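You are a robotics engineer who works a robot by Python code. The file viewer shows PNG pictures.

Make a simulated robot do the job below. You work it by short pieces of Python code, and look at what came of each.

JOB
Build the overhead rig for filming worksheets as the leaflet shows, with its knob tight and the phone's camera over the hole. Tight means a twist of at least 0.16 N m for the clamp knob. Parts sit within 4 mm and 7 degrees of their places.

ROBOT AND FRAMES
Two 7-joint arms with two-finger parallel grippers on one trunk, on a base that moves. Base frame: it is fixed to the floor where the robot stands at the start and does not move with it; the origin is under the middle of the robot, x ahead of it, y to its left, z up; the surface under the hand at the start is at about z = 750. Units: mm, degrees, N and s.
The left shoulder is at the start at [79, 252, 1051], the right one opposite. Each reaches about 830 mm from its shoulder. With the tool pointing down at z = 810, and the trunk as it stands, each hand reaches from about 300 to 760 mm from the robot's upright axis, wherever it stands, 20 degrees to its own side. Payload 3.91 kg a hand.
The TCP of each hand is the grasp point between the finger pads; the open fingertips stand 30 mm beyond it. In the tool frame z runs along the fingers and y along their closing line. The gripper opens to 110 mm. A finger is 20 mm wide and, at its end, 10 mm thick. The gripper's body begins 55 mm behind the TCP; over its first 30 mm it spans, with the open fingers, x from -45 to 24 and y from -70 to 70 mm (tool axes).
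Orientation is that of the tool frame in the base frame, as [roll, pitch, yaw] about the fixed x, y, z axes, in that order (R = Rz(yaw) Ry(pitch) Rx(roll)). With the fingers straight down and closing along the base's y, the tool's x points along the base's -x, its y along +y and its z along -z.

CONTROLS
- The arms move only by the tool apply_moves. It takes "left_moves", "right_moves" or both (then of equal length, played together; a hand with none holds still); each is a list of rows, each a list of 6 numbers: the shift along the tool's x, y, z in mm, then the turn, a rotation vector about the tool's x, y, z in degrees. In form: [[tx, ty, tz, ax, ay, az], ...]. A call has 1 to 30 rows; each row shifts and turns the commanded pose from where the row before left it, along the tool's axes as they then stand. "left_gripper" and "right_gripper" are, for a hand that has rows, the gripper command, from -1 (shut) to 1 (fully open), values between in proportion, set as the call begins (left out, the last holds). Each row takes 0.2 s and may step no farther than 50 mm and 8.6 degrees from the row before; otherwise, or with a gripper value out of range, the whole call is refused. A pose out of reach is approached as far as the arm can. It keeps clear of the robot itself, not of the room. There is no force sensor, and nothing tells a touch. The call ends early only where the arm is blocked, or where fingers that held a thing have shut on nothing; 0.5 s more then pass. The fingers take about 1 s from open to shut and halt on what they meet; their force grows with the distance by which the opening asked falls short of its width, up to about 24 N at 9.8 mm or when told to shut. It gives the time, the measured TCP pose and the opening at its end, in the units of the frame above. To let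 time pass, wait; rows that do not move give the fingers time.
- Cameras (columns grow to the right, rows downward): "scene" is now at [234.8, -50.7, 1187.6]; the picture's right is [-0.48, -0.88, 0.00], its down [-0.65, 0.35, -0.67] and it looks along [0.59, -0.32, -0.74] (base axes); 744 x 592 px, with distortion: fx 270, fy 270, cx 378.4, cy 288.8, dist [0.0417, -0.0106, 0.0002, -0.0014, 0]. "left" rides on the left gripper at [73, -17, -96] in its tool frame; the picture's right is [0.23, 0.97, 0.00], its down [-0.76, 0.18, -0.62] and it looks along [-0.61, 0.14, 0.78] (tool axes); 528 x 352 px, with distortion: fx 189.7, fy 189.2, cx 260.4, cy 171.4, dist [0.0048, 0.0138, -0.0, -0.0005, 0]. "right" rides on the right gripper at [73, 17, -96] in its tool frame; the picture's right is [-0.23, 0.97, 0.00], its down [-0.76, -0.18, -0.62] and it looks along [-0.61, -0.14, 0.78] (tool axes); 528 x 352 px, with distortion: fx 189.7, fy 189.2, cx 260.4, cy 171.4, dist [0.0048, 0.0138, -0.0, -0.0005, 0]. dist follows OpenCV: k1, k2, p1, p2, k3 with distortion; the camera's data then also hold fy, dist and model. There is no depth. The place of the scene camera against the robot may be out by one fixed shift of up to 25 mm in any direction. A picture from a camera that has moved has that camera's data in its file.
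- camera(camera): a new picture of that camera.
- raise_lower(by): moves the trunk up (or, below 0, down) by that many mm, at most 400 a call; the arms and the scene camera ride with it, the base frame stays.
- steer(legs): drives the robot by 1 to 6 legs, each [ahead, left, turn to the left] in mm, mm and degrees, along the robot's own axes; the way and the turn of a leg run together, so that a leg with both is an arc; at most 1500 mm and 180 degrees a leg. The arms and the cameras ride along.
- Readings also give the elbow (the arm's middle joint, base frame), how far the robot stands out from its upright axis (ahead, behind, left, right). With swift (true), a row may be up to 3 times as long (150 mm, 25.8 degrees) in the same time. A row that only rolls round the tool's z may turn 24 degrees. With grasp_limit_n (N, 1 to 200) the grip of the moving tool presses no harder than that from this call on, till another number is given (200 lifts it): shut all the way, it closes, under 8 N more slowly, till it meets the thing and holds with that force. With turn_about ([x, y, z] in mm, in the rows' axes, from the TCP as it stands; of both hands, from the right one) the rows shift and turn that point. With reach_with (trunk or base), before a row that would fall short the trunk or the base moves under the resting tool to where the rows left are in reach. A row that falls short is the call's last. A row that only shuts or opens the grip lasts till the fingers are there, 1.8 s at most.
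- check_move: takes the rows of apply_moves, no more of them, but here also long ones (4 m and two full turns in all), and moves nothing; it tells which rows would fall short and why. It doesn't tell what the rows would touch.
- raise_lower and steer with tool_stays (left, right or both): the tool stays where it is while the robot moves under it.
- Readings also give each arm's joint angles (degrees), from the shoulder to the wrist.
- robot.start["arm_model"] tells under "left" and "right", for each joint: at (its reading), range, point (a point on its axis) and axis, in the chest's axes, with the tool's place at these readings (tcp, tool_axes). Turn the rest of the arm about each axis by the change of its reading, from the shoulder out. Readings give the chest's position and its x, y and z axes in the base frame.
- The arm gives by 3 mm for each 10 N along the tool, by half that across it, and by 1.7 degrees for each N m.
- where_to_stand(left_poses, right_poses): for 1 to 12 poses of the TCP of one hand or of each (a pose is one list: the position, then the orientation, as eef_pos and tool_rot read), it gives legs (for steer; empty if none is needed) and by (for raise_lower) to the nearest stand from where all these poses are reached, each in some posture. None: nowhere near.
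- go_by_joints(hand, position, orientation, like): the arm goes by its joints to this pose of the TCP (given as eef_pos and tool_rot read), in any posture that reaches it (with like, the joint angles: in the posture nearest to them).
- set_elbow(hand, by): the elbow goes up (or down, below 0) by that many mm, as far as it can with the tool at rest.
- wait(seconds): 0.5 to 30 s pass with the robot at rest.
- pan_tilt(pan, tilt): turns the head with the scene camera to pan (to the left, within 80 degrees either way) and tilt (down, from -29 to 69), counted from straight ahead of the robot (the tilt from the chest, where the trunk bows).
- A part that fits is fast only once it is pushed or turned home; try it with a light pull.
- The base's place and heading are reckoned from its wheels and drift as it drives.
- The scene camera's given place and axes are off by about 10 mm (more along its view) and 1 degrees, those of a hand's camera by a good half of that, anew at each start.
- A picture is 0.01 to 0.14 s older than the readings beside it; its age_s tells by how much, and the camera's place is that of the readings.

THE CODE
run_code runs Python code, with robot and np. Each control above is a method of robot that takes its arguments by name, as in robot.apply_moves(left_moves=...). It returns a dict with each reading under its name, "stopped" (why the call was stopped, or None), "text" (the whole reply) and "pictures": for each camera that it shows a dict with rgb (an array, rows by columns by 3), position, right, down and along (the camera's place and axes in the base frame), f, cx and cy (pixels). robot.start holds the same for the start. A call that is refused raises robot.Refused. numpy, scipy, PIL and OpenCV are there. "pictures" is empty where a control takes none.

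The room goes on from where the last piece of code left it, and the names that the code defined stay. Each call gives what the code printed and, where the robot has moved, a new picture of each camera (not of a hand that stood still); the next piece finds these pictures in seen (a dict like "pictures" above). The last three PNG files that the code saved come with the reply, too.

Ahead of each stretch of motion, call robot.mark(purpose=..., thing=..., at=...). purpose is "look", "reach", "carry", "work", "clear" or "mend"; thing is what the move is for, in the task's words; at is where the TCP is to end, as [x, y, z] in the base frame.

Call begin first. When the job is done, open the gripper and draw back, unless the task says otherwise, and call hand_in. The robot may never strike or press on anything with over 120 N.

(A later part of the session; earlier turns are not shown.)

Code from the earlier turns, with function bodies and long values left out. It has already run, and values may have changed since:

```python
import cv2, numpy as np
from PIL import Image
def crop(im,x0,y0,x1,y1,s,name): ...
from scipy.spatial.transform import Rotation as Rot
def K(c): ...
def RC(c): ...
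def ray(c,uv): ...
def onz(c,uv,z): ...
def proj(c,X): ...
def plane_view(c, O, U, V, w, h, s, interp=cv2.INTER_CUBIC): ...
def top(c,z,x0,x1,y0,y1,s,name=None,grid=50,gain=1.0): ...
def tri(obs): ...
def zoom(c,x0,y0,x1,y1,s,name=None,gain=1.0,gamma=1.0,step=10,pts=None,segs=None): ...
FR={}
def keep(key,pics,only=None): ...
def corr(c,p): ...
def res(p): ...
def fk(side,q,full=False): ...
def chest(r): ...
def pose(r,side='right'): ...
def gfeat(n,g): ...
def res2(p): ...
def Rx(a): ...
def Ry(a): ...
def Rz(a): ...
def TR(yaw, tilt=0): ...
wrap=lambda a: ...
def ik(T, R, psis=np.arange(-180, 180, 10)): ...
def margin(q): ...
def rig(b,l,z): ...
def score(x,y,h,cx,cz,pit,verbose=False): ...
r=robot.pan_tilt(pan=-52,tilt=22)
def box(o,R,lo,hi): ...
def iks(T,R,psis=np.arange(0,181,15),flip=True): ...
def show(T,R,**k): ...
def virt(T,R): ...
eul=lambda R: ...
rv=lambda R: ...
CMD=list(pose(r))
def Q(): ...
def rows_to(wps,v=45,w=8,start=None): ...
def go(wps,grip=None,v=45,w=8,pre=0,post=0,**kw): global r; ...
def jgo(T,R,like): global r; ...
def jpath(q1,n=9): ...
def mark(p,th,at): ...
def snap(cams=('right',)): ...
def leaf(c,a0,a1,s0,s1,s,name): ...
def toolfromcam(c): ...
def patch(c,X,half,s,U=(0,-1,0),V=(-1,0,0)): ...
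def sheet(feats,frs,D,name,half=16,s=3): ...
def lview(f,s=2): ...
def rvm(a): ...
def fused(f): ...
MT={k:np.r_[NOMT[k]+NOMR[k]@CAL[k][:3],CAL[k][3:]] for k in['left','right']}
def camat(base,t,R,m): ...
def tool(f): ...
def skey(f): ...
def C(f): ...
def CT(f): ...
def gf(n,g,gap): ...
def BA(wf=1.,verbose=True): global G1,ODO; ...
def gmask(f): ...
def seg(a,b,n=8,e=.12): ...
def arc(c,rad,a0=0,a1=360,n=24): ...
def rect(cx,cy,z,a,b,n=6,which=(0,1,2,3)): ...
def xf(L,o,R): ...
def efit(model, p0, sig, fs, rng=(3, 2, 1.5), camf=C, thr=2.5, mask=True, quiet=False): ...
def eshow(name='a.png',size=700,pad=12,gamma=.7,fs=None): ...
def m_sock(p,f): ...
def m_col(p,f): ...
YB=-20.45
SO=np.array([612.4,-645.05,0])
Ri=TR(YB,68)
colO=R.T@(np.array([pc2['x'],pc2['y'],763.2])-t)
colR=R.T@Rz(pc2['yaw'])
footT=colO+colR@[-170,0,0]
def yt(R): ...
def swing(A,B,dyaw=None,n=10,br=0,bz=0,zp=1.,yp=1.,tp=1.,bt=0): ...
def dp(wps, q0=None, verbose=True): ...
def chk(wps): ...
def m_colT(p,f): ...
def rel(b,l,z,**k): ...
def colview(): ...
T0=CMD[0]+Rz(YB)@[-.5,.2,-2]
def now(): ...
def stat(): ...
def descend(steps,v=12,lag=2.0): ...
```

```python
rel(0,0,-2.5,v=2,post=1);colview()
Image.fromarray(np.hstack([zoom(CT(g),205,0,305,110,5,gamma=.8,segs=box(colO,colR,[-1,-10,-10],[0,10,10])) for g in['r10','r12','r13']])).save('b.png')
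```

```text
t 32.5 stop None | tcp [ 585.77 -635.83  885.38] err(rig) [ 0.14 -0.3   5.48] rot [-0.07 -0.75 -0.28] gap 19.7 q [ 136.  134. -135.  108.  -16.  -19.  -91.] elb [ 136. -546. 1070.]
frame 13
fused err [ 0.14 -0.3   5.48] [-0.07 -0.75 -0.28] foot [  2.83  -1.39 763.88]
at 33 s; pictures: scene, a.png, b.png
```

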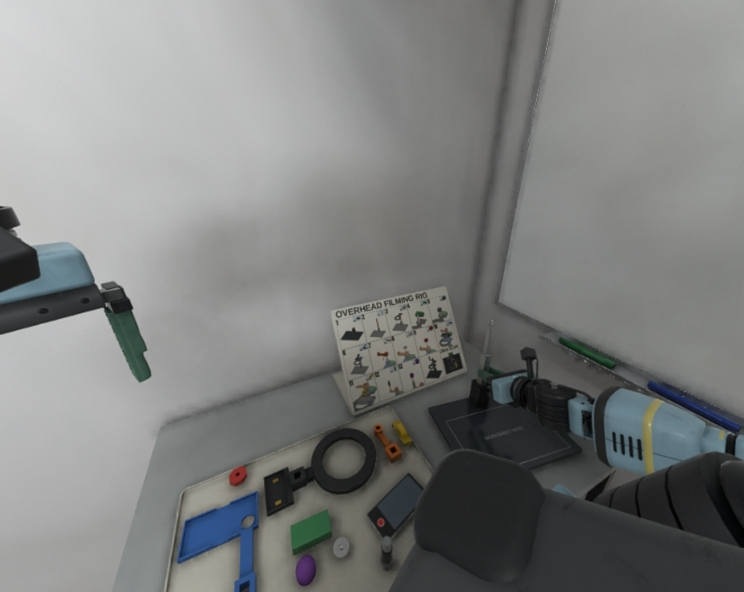

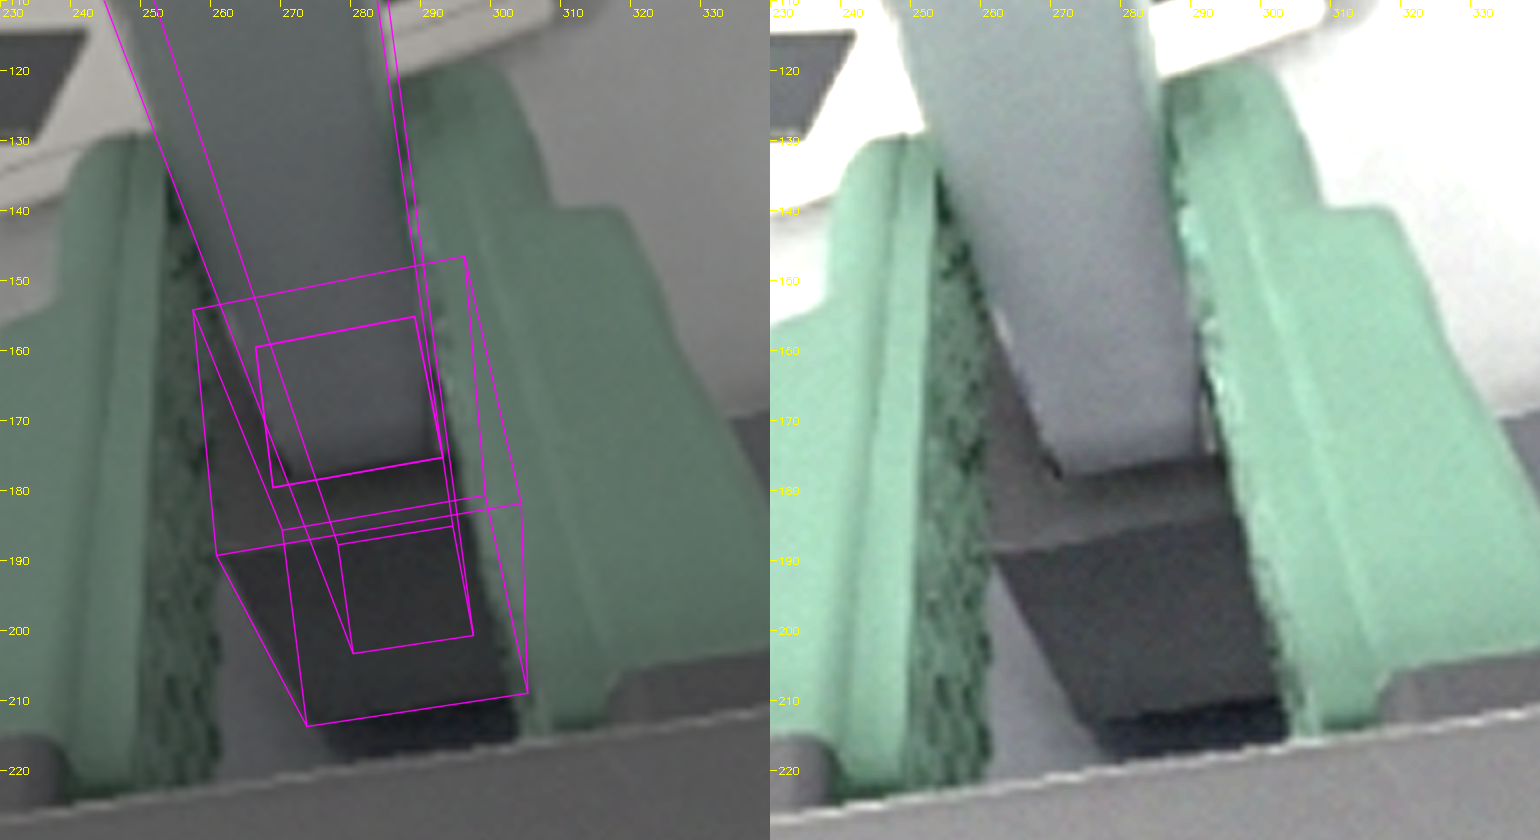

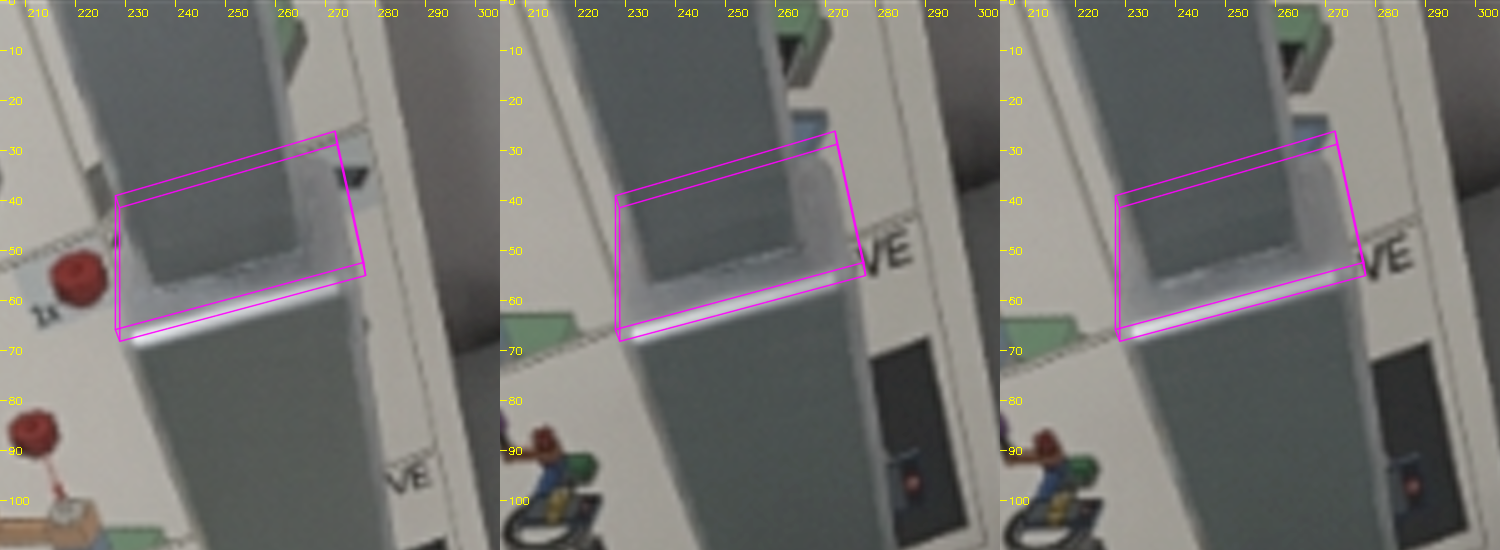

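```python
rel(0,0,8.5,v=4.5,post=1);colview()
def shift(fa,fb,u,v,h=10):
    a=FR[fa]['rgb'].astype(np.float32);b=FR[fb]['rgb'].astype(np.float32);s=8;w=8
    A_=zoom(FR[fa],u-h,v-h,u+h,v+h,s,step=0);B_=zoom(FR[fb],u-h-w,v-h-w,u+h+w,v+h+w,s,step=0)
    cc=cv2.matchTemplate(B_,A_,cv2.TM_CCOEFF_NORMED);j,i=np.unravel_index(cc.argmax(),cc.shape);return (float(i/s-w),float(j/s-w),round(float(cc.max()),3))
for uv in[(178,199),(415,157),(220,120),(100,235)]: print(uv,shift('r12','r13',*uv),shift('r12','r14',*uv))
X=onz(C('r12'),[(178,199)],763)[0];print('per mm up',proj(C('r12'),X-[0,0,1])-[178,199])
```

```text
t 33.8 stop None | tcp [ 585.35 -635.45  888.87] err(rig) [-0.39 -0.08  0.48] rot [ 0.08 -0.42 -0.08] gap 19.7 q [ 135.  133. -134.  108.  -16.  -19.  -91.] elb [ 134. -548. 1073.]
frame 14
fused err [-0.39 -0.08  0.48] [ 0.08 -0.42 -0.08] foot [  1.6   -0.76 767.19]
(178, 199) (-0.125, 0.375, 0.994) (1.375, 0.5, 0.994)
(415, 157) (0.25, 0.75, 0.994) (-0.875, 1.375, 0.994)
(220, 120) (0.125, 0.5, 0.987) (1.0, 1.125, 0.984)
(100, 235) (-0.375, 0.125, 0.994) (2.5, -0.375, 0.985)
per mm up [[0.43 0.26]]
at 34 s; pictures: scene, right, a.png
```

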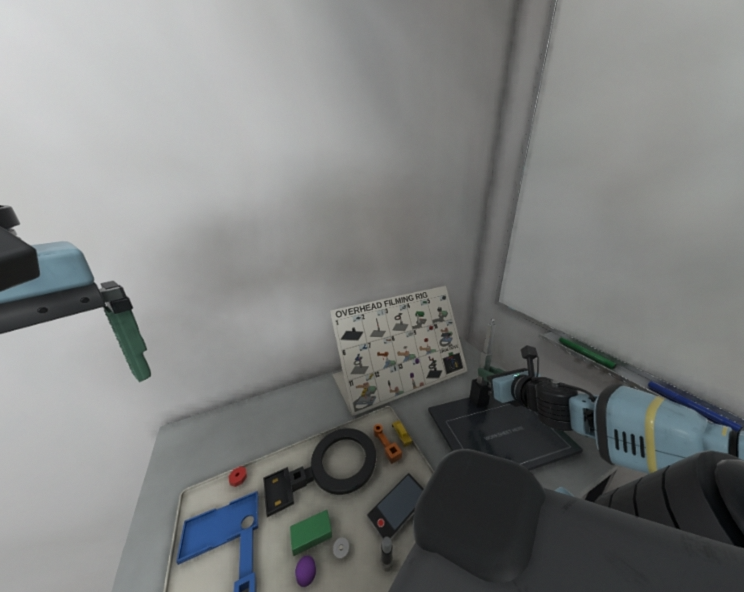

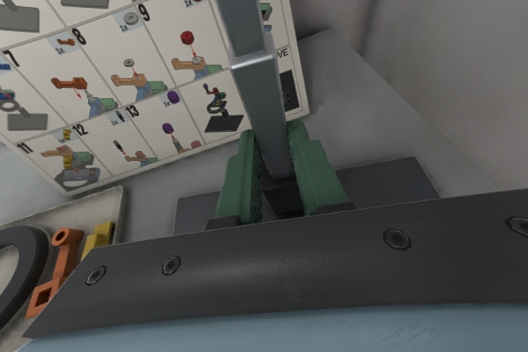

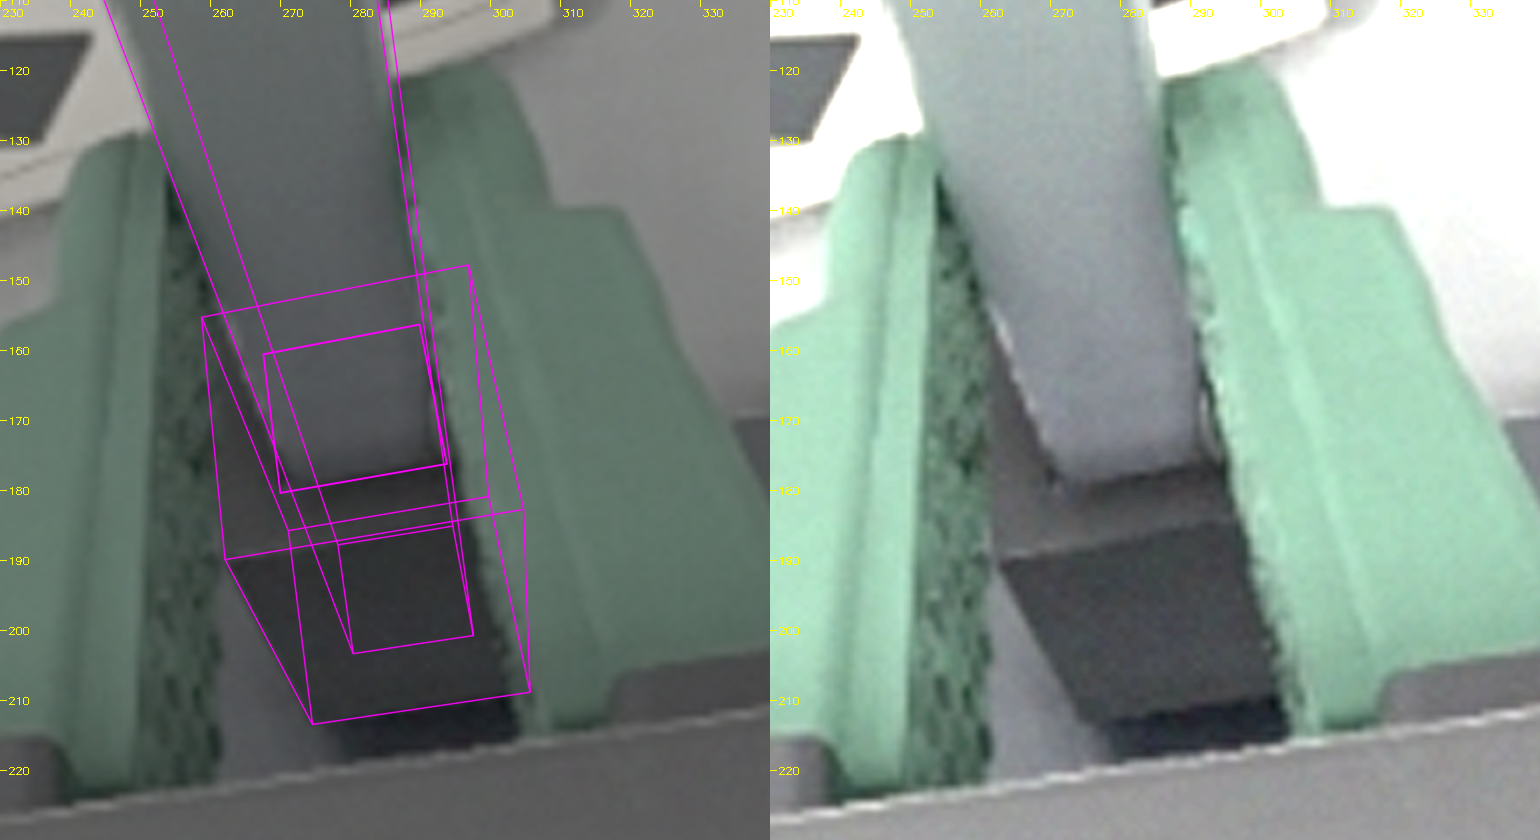

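```python
rel(0.2,0,-12,v=3,post=2);colview()
Image.fromarray(np.hstack([zoom(CT(g),205,0,305,110,5,gamma=.8,segs=box(colO,colR,[-1,-10,-10],[0,10,10])) for g in['r12','r14','r15']])).save('b.png')
for uv in[(178,199),(415,157),(220,120),(100,235)]: print(uv,shift('r12','r15',*uv))
```

```text
t 35.3 stop None | tcp [ 586.09 -635.15  884.68] err(rig) [-0.    0.45  8.29] rot [-0.1  -1.17 -0.3 ] gap 19.7 q [ 137.  134. -135.  108.  -18.  -19.  -91.] elb [ 140. -546. 1066.]
frame 15
fused err [-0.    0.45  8.29] [-0.1  -1.17 -0.3 ] foot [  3.77  -0.73 763.41]
(178, 199) (-0.25, 0.875, 0.995)
(415, 157) (0.125, 1.125, 0.996)
(220, 120) (0.25, 1.25, 0.986)
(100, 235) (-1.0, 0.5, 0.991)
at 35 s; pictures: scene, right, a.png, b.png
```

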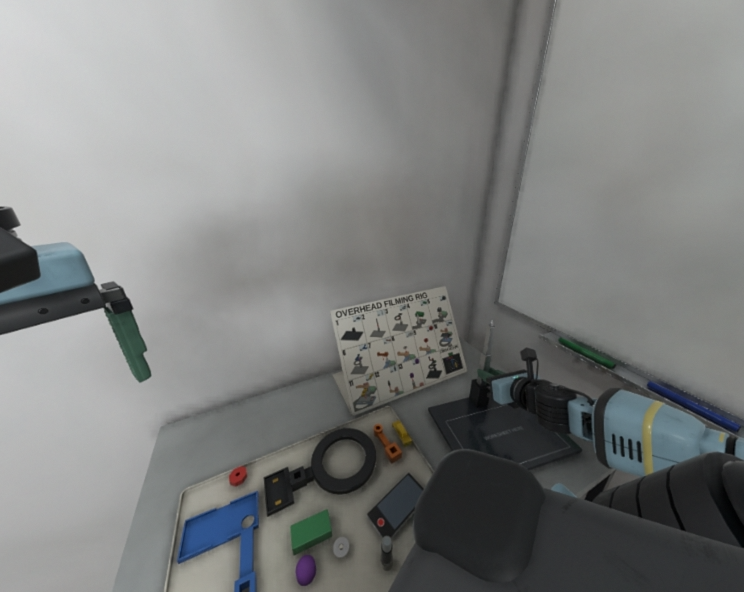

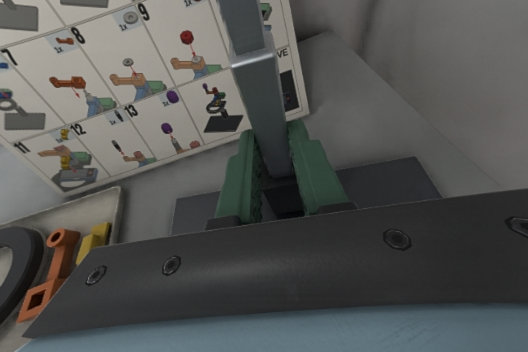

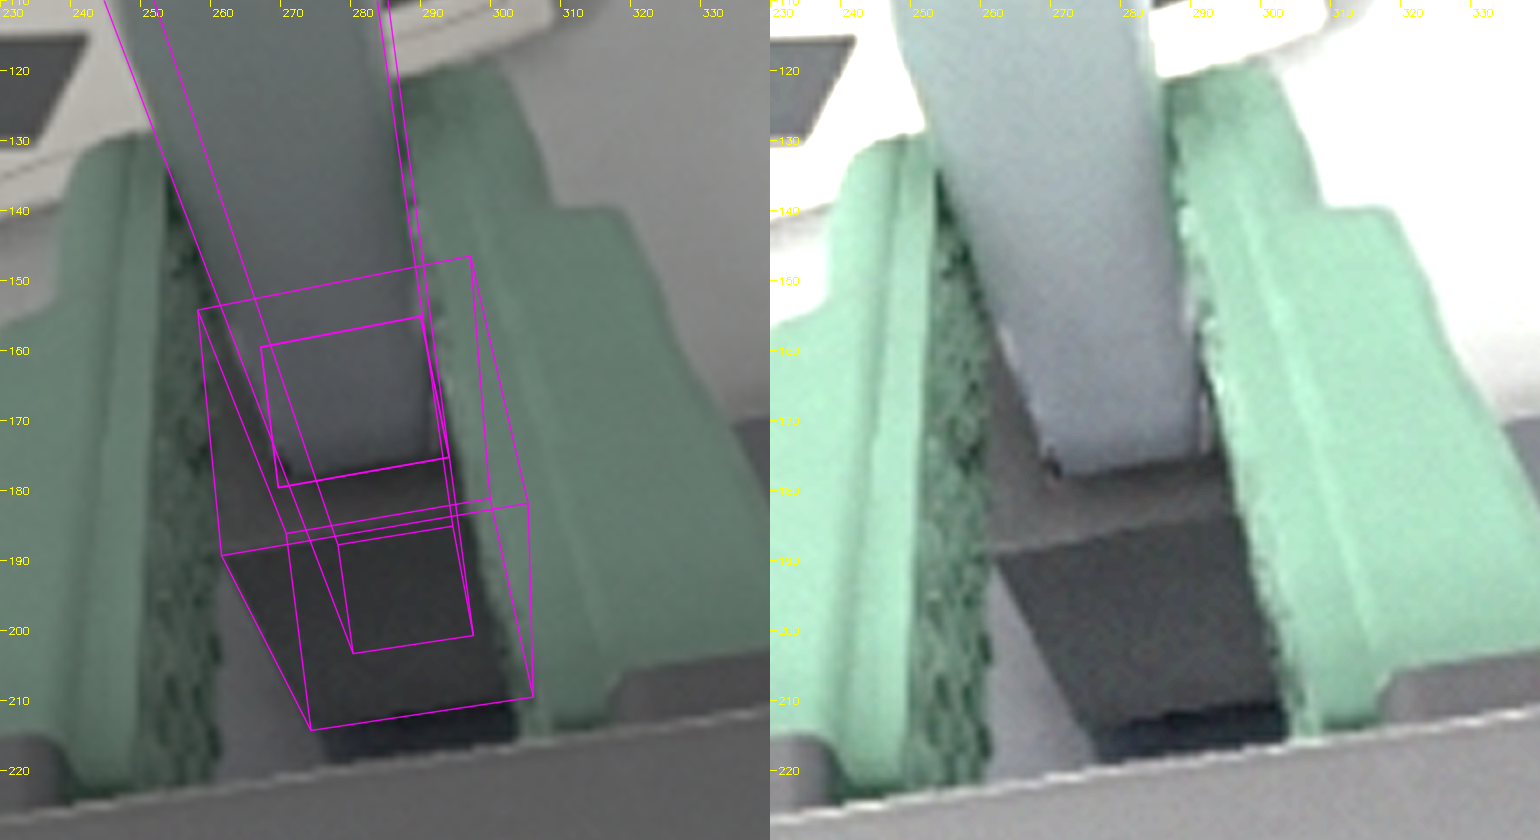

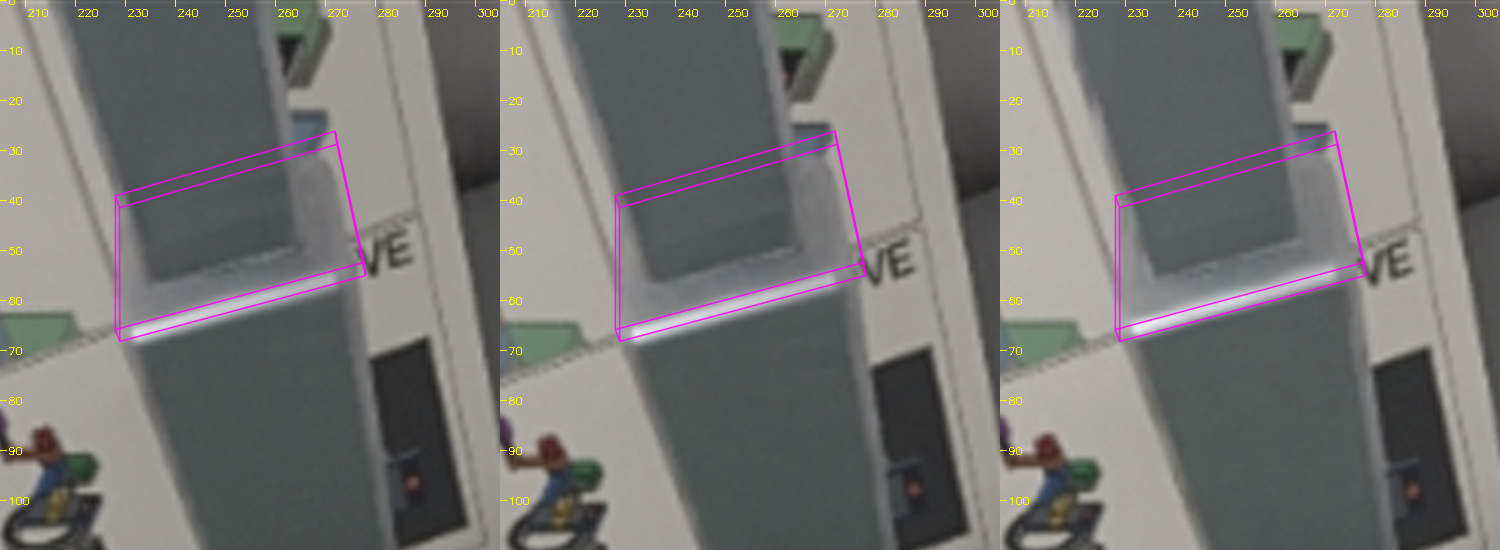

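```python
rel(0,0,8,v=8)
T1=CMD[0]+Rz(YB)@[-35,0,12];T2=CMD[0]+Rz(YB)@[-45,45,150]
chk([(T1,Ri),(T2,TR(YB-5,60))])
mark('clear','post',T2);go([],grip=60,pre=1);go([(T1,Ri,20),(T2,TR(YB-5,60))]);k=snap(('right','scene'))
zoom(C(f'r{k}'),180,0,460,230,5,'a.png',gamma=.7,segs=box(SO,Rz(YB),[-7,-7,934],[7,7,1019])+box(SO,Rz(YB),[-18,-18,764],[18,18,834]))
def m_ring(p,f):
    E=rect(0,0,p['z'],p['w'],p['w'])+rect(0,0,p['z'],p['h'],p['h'],4)+[arc((p['d'],0,p['zr']),p['ro'],n=40),arc((p['d'],0,p['zr']),p['ri'],n=30)]+rect(-p['bd'],0,p['bz'],p['ba'],p['bb'],8,which=(1,2,3))
    return xf(E,[p['x'],p['y'],0],Rz(p['yaw']))
pr0=dict(x=724.3,y=-146.1,z=777.5,yaw=-101.6,w=30,h=14.6,d=102,zr=767,ro=74,ri=48,bd=43,bz=765,ba=46,bb=76)
pr=efit(m_ring,pr0,dict(x=1,y=1,z=1,yaw=1,w=2,h=1,d=3,zr=3,ro=3,ri=3,bd=3,bz=3,ba=4,bb=4),['r5','r2','l2','l1'],rng=(1.5,1.5,1,1),thr=1.5);eshow('b.png',size=740)
```

```text
t 35.8 stop None | tcp [ 586.97 -635.1   884.8 ] err(rig) [0.81 0.8  0.4 ] rot [-0.06 -0.73 -0.35] gap 19.7 q [ 136.  134. -135.  108.  -17.  -20.  -91.] elb [ 138. -543. 1072.]
2 every row is in reach
t 36.8 stop None | tcp [ 586.17 -634.71  883.94] err(rig) [-0.08  0.89 -0.45] rot [0.2  0.15 0.18] gap 59.6 q [ 135.  133. -134.  108.  -16.  -19.  -90.] elb [ 139. -549. 1074.]
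t 38.9 stop None | tcp [ 560.19 -578.76 1034.19] err(rig) [ 1.03 -0.76 -0.2 ] rot [-0.04 -0.19 -0.  ] gap 59.6 q [ 96. 134. -93. 134.  21. -38. -96.] elb [ 128. -550. 1239.]
frame 16
x=724.60(0.10) y=-146.04(0.09) z=777.62(0.18) yaw=-101.17(0.10) w=29.78(0.14) h=14.18(0.15) d=104.58(0.14) zr=763.95(0.35) ro=75.61(0.11) ri=48.30(0.12) bd=43.50(1.70) bz=761.28(0.28) ba=46.44(3.39) bb=79.51(0.30) | med px 0.14 {'r5': 90, 'r2': 125, 'l2': 105, 'l1': 111}
at 39 s; pictures: scene, right, a.png, b.png
```

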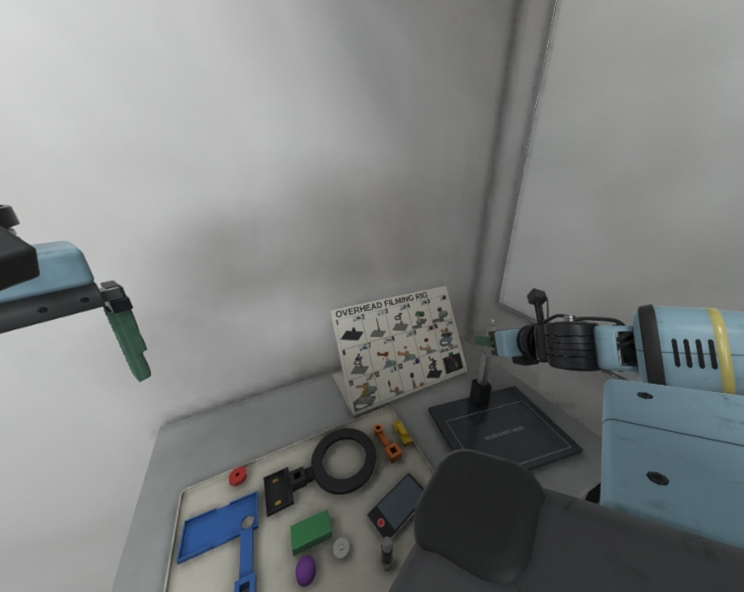

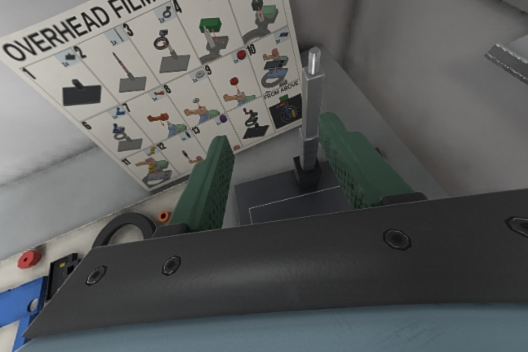

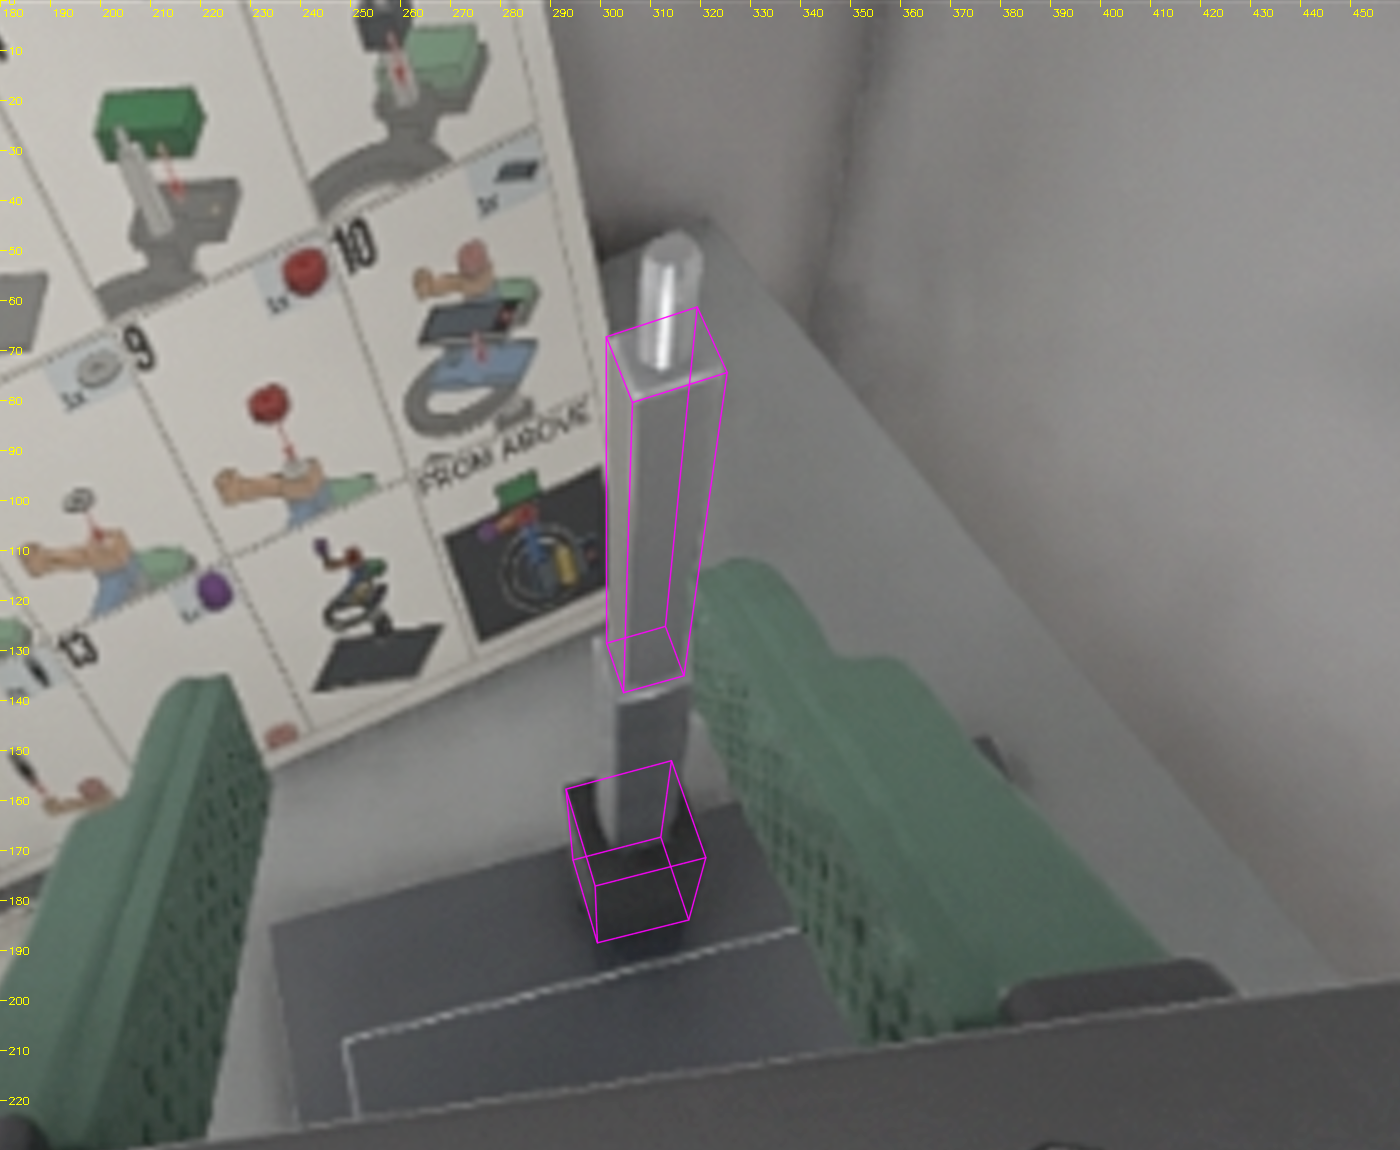

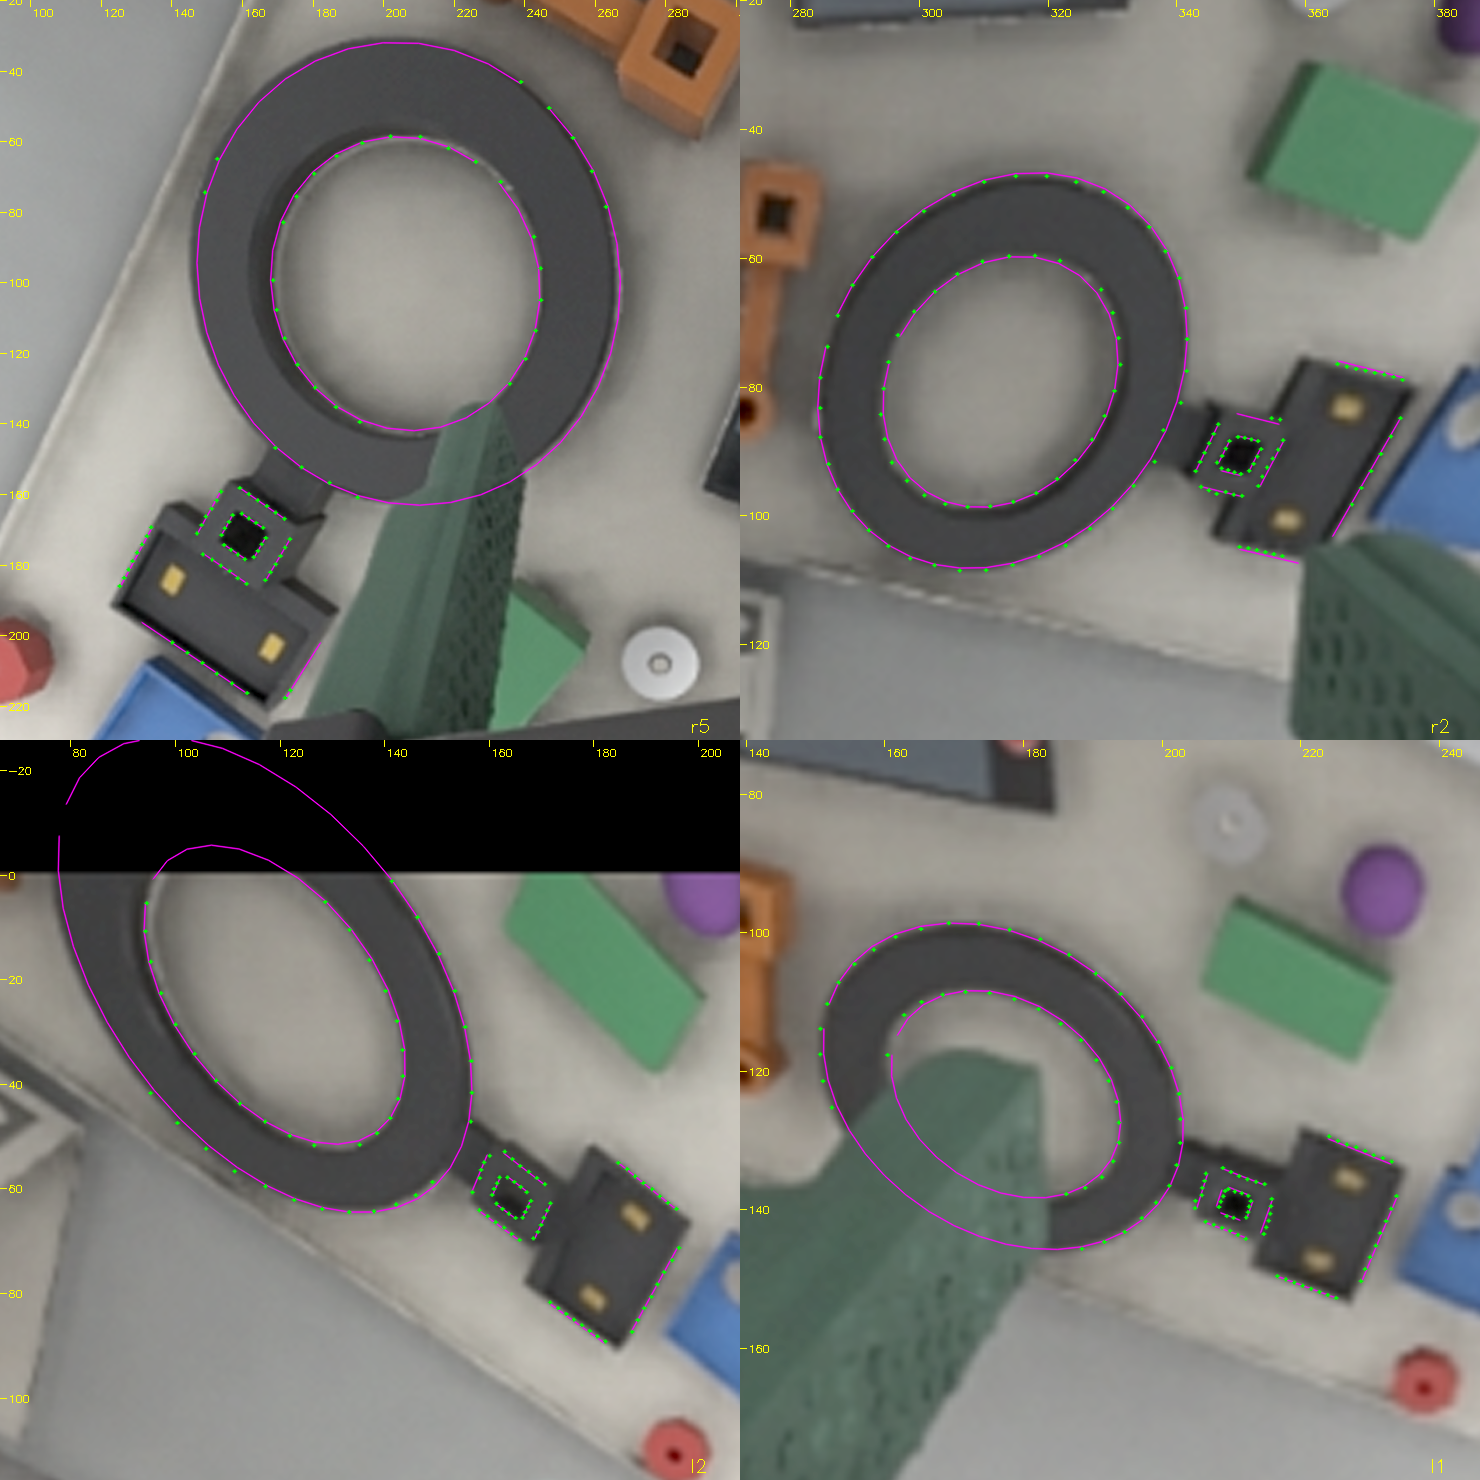

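```python
def grasp(o,yaw,tilt,dx,ztip):
    R=TR(yaw,tilt);tip=np.array([o[0],o[1],ztip])+Rz(yaw)@[dx,0,0];return tip-30*R[:,2],R
Tg,Rg=grasp([724.6,-146.05],78.8,30,-1,761.5);Tp=Tg+[0,0,50]
show(Tp,Rg);q1=iks(Tp,Rg,psis=[75])[0][0];jpath(q1)
Th,Rh=grasp(SO,YB,30,-1,1045+8.5);A=(Tg+[0,0,60],Rg)
sw=swing(A,(Th,Rh),n=14,br=30,bz=10,zp=2);dp([A]+sw+[(Th-[0,0,55],Rh),(Th-[0,0,111],Rh)],q1);
```

```text
[  46.   10.   10.   94. -143.  107.  -63.] 0 [ 419. -274.  884.] 8
   [  45.   21.   -0.   94. -132.   99.  -54.] 15 [ 423. -328.  896.] 16
   [  46.   31.  -12.   94. -121.   90.  -47.] 30 [ 432. -377.  920.] 25
   [  50.   41.  -25.   94. -112.   80.  -42.] 45 [ 445. -417.  956.] 35
   [  58.   50.  -41.   94. -103.   69.  -39.] 60 [ 461. -447. 1000.] 46
   [ 73.  57. -63.  94. -94.  58. -37.] 75 [ 480. -463. 1050.] 50
   [ 92.  59. -91.  94. -84.  46. -37.] 90 [ 500. -464. 1102.] 50
   [ 111.   56. -118.   94.  -72.   35.  -40.] 105 [ 519. -452. 1153.] 29
   [-69. 124.  62.  94. -72.  35. -40.] 105 [ 519. -452. 1153.] -3
   [ 125.   50. -139.   94.  -53.   25.  -51.] 120 [ 537. -425. 1198.] 8
   [-55. 130.  41.  94. -53.  25. -51.] 120 [ 537. -425. 1198.] 11
   [-47. 139.  24.  94. -20.  18. -76.] 135 [ 552. -387. 1236.] 8
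   [ -43.  149.   11.   94.   24.   19. -112.] 150 [ 563. -340. 1263.] -2
  tip [ 585. -590. 1020.] z [ 0.78 -0.37 -0.5 ] x [ 0.45 -0.21  0.87] wrist [ 412. -508. 1129.] elbow [ 126. -552. 1235.]
  tip [ 664. -529. 1044.] z [ 0.92 -0.13 -0.37] x [ 0.36 -0.05  0.93] wrist [ 461. -502. 1125.] elbow [ 180. -570. 1230.]
  tip [ 717. -449. 1050.] z [ 0.94  0.17 -0.3 ] x [0.29 0.08 0.95] wrist [ 510. -487. 1116.] elbow [ 235. -580. 1220.]
  tip [ 742. -365. 1036.] z [ 0.84  0.44 -0.31] x [0.24 0.2  0.95] wrist [ 557. -463. 1104.] elbow [ 289. -581. 1203.]
  tip [ 747. -291. 1006.] z [ 0.67  0.64 -0.38] x [0.21 0.32 0.92] wrist [ 599. -432. 1088.] elbow [ 340. -572. 1180.]
  tip [ 740. -233.  962.] z [ 0.48  0.73 -0.49] x [0.19 0.45 0.87] wrist [ 635. -394. 1069.] elbow [ 386. -556. 1152.]
  tip [ 732. -192.  912.] z [ 0.3   0.72 -0.62] x [0.17 0.6  0.78] wrist [ 665. -351. 1048.] elbow [ 425. -531. 1120.]
  tip [ 726. -164.  860.] z [ 0.17  0.64 -0.75] x [0.16 0.74 0.66] wrist [ 688. -304. 1026.] elbow [ 457. -500. 1086.]
  tip [ 724. -147.  812.] z [ 0.1   0.49 -0.87] x [0.17 0.85 0.5 ] wrist [ 703. -255. 1002.] elbow [ 480. -462. 1050.]
  T [ 721. -162.  847.] [79. 30.] q [ 74.  57. -64.  95. -94.  59. -36.] psi 75 marg 49 step 1 elb [ 481. -465. 1055.]
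  T [ 737. -195.  882.] [72. 30.] q [ 70.  60. -54.  96. -95.  63. -31.] psi 70 marg 48 step 10 elb [ 468. -479. 1060.]
  T [ 750. -231.  913.] [65. 30.] q [ 73.  65. -53.  97. -93.  64. -26.] psi 70 marg 47 step 5 elb [ 459. -497. 1081.]
  T [ 760. -268.  942.] [58. 30.] q [ 75.  69. -53.  97. -91.  64. -22.] psi 70 marg 47 step 5 elb [ 448. -512. 1102.]
  T [ 766. -306.  969.] [50. 30.] q [ 78.  74. -54.  96. -90.  64. -18.] psi 70 marg 48 step 5 elb [ 434. -526. 1121.]
  T [ 767. -345.  993.] [43. 30.] q [ 81.  79. -55.  96. -88.  65. -15.] psi 70 marg 48 step 5 elb [ 418. -539. 1140.]
  T [ 764. -384. 1013.] [36. 30.] q [ 85.  83. -58.  96. -87.  65. -11.] psi 70 marg 48 step 5 elb [ 400. -550. 1156.]
  T [ 757. -423. 1031.] [29. 30.] q [ 94.  88. -66.  96. -87.  65.  -7.] psi 70 marg 48 step 9 elb [ 380. -559. 1171.]
  T [ 745. -460. 1047.] [22. 30.] q [ 74.  92. -46.  96. -86.  65.  -3.] psi 70 marg 48 step 21 elb [ 358. -567. 1184.]
  T [ 729. -496. 1059.] [15. 30.] q [ 84.  97. -56.  96. -86.  65.   1.] psi 70 marg 48 step 10 elb [ 334. -573. 1195.]
  T [ 709. -530. 1068.] [ 8. 30.] q [ 88. 101. -60.  97. -87.  65.   5.] psi 70 marg 46 step 5 elb [ 309. -578. 1204.]
  T [ 685. -561. 1075.] [ 1. 30.] q [ 91. 106. -63.  98. -88.  65.   9.] psi 70 marg 41 step 5 elb [ 283. -580. 1211.]
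  T [ 658. -590. 1079.] [-6. 30.] q [ 93. 111. -66. 100. -89.  65.  13.] psi 70 marg 36 step 5 elb [ 257. -581. 1216.]
  T [ 629. -616. 1081.] [-13.  30.] q [ 95. 115. -68. 102. -90.  65.  18.] psi 70 marg 32 step 5 elb [ 229. -580. 1220.]
  T [ 597. -639. 1079.] [-20.  30.] q [ 97. 120. -71. 103. -92.  65.  23.] psi 70 marg 27 step 5 elb [ 202. -576. 1221.]
  T [ 597. -639. 1024.] [-20.  30.] q [100. 120. -81. 105. -96.  58.  25.] psi 75 marg 27 step 10 elb [ 202. -578. 1209.]
  T [ 597. -639.  968.] [-20.  30.] q [ 102.  118.  -92.  104. -101.   50.   27.] psi 80 marg 29 step 10 elb [ 208. -580. 1198.]
at 39 s; pictures: none, as the robot has not moved
```

```python
mark('reach','ring light',Tg);jgo(Tp,Rg,q1);k=snap();f=f'r{k}'
def m_hub(p,f): return xf(rect(0,0,p['z'],p['w'],p['w'],8)+rect(0,0,p['z'],p['h'],p['h'],6),[p['x'],p['y'],0],Rz(p['yaw']))
efit(m_hub,pr,dict(x=1,y=1,yaw=1,w=1,h=1),[f],rng=(2,1.5,1),thr=1.5);eshow(size=800,pad=40)
pr=efit(m_hub,pr,dict(x=1,y=1,z=1,yaw=.2,w=1,h=1),[f,'r5','r2','l2'],rng=(1.5,1),thr=1.5)
```

```text
t 42.6 stop None | tcp [ 721.28 -162.18  837.12] err(rig) [-0.05 -0.48 -0.36] rot [ 0.27  0.09 -0.17] gap 59.6 q [ 72.  56. -62.  94. -94.  58. -37.] elb [ 479. -464. 1048.]
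frame 17
x=725.48(0.11) y=-146.55(0.08) yaw=-101.58(0.68) w=29.62(0.19) h=12.33(0.19) | med px 0.27 {'r17': 52}
x=724.97(0.07) y=-146.02(0.06) z=777.14(0.15) yaw=-101.17(0.18) w=29.82(0.11) h=14.06(0.11) | med px 0.14 {'r17': 54, 'r5': 56, 'r2': 51, 'l2': 56}
at 43 s; pictures: scene, right, a.png
```

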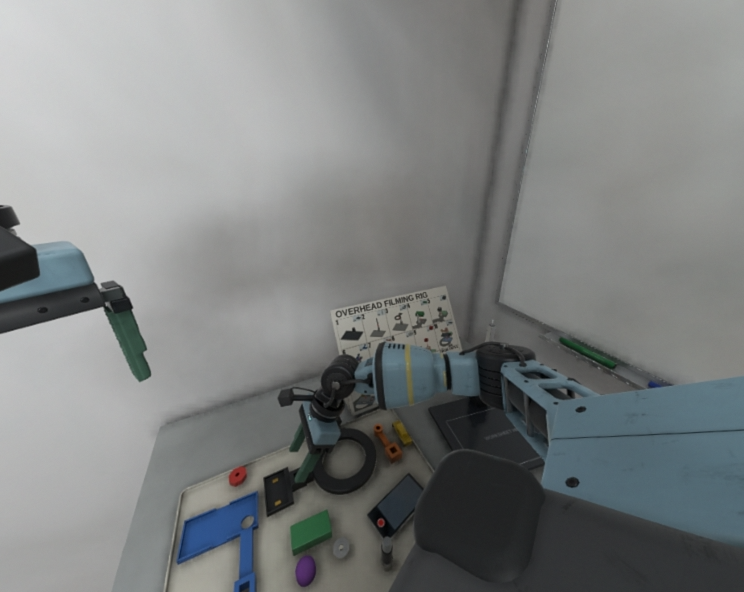

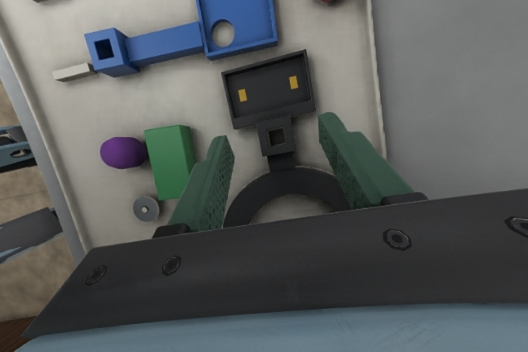

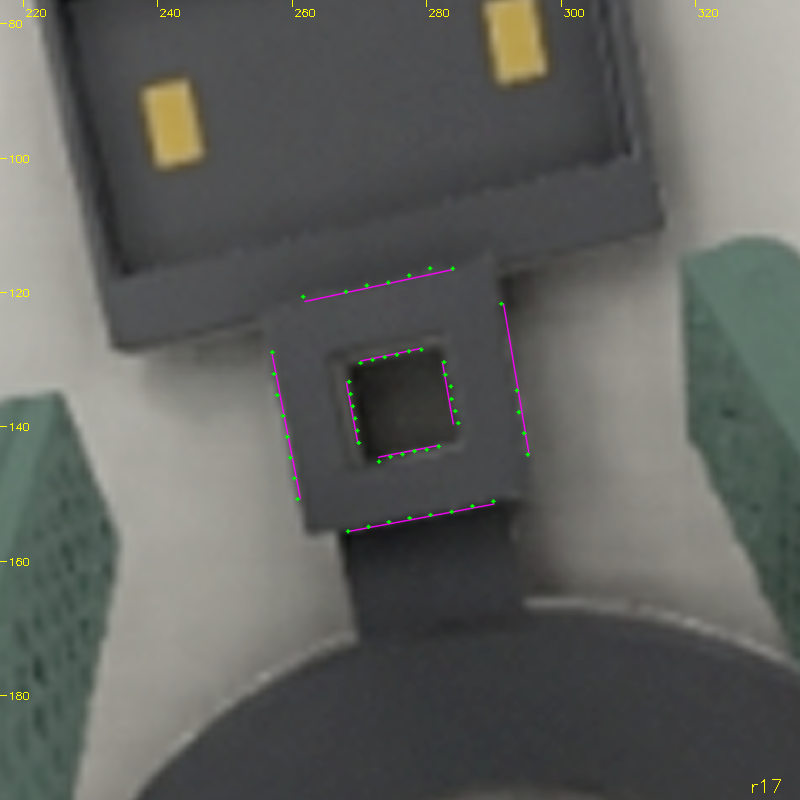

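```python
Tg,Rg=grasp([725.0,-146.2],78.8,30,-1.5,761.5)
go([(Tg+[0,0,15],Rg,35),(Tg,Rg,8)],grip=48);k=snap()
go([],grip=0,pre=1);k=snap()
mark('carry','ring light',Th);go([(Tg+[0,0,10],Rg,10),(Tg+[0,0,50],Rg,20)]);k=snap(('right','scene'))
Image.fromarray(np.hstack([zoom(FR[g],190,20,350,220,3.2,gamma=.6,step=20) for g in['r18','r19','r20']])).save('a.png')
```

```text
t 43.7 stop None | tcp [ 723.08 -162.91  787.84] err(rig) [ 1.39 -0.04  0.36] rot [ 0.35  0.17 -0.15] gap 47.4 q [ 68.  53. -63.  88. -95.  54. -42.] elb [ 478. -455. 1026.]
frame 18
t 44.5 stop None | tcp [ 723.09 -163.07  787.91] err(rig) [ 1.45 -0.19  0.43] rot [ 0.33  0.13 -0.2 ] gap 29.5 q [ 68.  53. -63.  88. -95.  54. -42.] elb [ 478. -455. 1026.]
frame 19
t 45.7 stop None | tcp [ 721.02 -162.85  838.07] err(rig) [-0.57 -0.7   0.59] rot [ 0.1   0.24 -0.21] gap 29.5 q [ 71.  56. -62.  94. -94.  59. -37.] elb [ 477. -461. 1048.]
frame 20
at 46 s; pictures: scene, right, a.png
```

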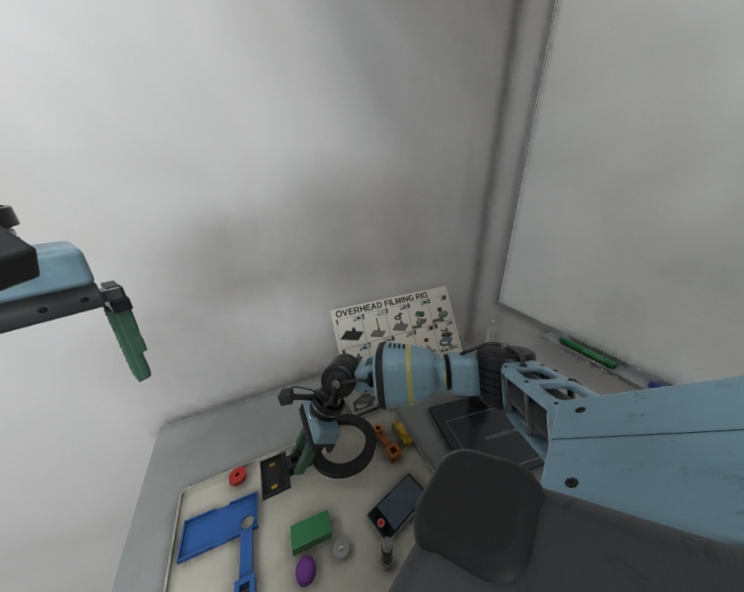

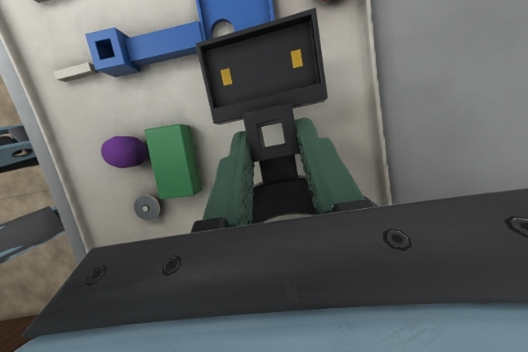

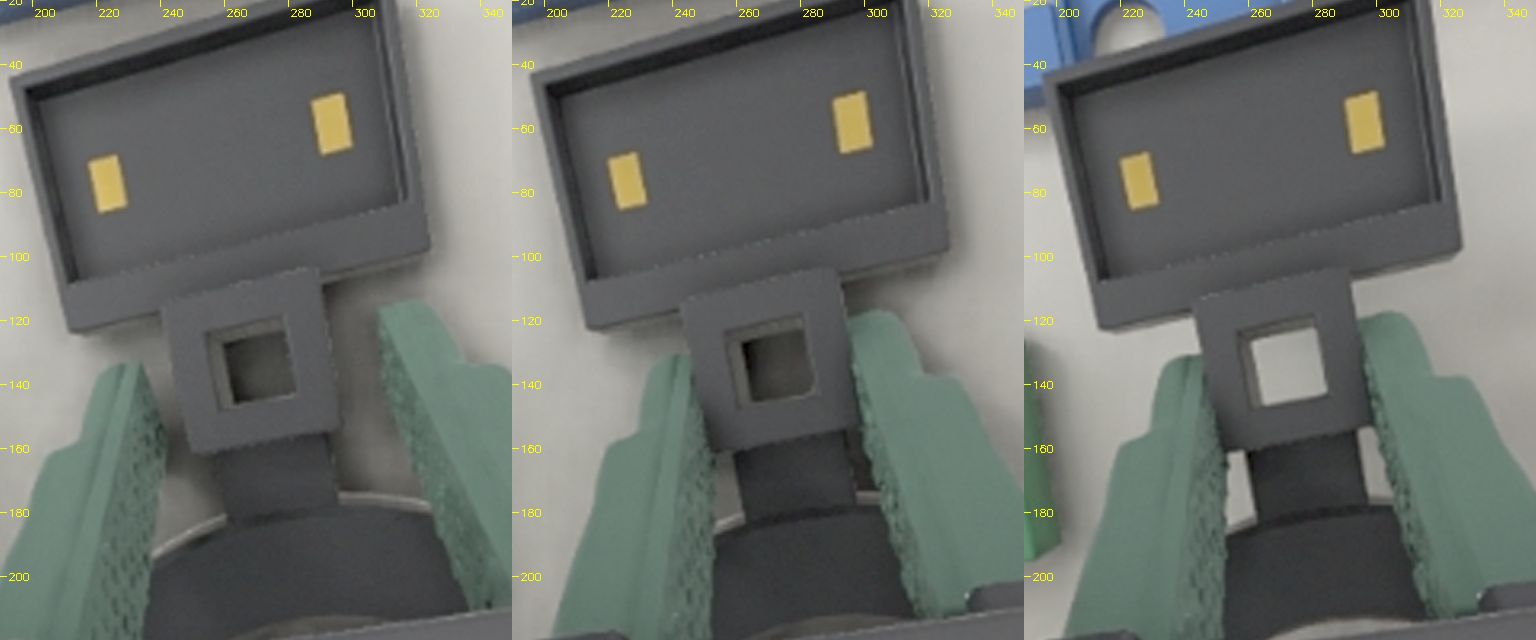

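```python
HELD={}
def hold(f,tilt):
    t,R=fused(f);yaw=yt(R)[0];Z=Rz(yaw).T;Rr=Z@R;tip=t+30*R[:,2]
    HELD['R']=TR(0,yt(R)[1]);HELD['T']=np.array([0,0,tip[2]])-30*HELD['R'][:,2];print('tip z',tip[2],'tilt',yt(R)[1])
def CH(f): return camat(FR[f],HELD['T'],HELD['R'],MT['right'])
def place(hp,target,yaw):
    # tool pose that puts held point hp at target, held x axis at yaw
    Z=Rz(yaw);return np.array(target)+Z@(HELD['T']-hp),Z@HELD['R']
hold('r19',30)
def m_hubH(p,f):
    return xf(rect(0,0,p['z'],p['w'],p['w'],8,which=(0,2))+rect(p['ex'],p['ey'],p['z0'],p['h'],p['h'],8,which=(0,1,2,3)),[p['x'],p['y'],0],Rz(p['yaw']))
hh=efit(m_hubH,dict(x=1.5,y=0,ex=0,ey=0,z=777.2,z0=753.2,w=30,h=14.5,yaw=0),dict(x=2,y=2,ex=1,w=1,h=1,yaw=1),['r20'],camf=CH,rng=(2,1.5,1));eshow('b.png',size=600)
def m_bt(p,f):
    return xf(rect(p['c'],0,p['z'],p['a'],p['b'],10)+rect(p['g'],p['gl'],759,p['ga'],p['gb'],4)+rect(p['g'],-p['gl'],759,p['ga'],p['gb'],4),[hh['x'],p['y'],0],Rz(p['yaw']))
top(CH('r20'),765,-30,80,-50,50,8,'c.png',grid=10,gain=2.2)
hp=np.array([hh['x']+hh['ex'],hh['y'],753.2])
Th,Rh=place(hp,rig(0,0,1047),YB)
sw=swing(tuple(CMD),(Th+[0,0,12],Rh),n=15,br=20,bz=15,zp=2.2)+[(Th,Rh,6)]
if chk(sw+[(Th-[0,0,115],Rh)]):
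    go(sw,v=49,post=1);k=snap(('right','scene'));f=f'r{k}'
    zoom(C(f),235,95,315,175,10,'a.png',gamma=.7,segs=box(SO,Rz(YB),[-7,-7,1018.9],[7,7,1019]))
```

```text
tip z 762.0225979646236 tilt 30.347500596788723
x=2.17(0.06) y=0.18(0.05) ex=-0.09(0.08) w=29.87(0.12) h=14.82(0.07) yaw=-0.32(0.41) | med px 0.11 {'r20': 48}
18 every row is in reach
t 50.0 stop None | tcp [ 594.14 -639.49 1083.71] err(rig) [-1.81 -0.99  2.  ] rot [-0.09  0.18  0.05] gap 29.5 q [ 83. 123. -65. 104. -86.  57.  22.] elb [ 200. -567. 1265.]
frame 21
at 50 s; pictures: scene, right, b.png, c.png, a.png
```

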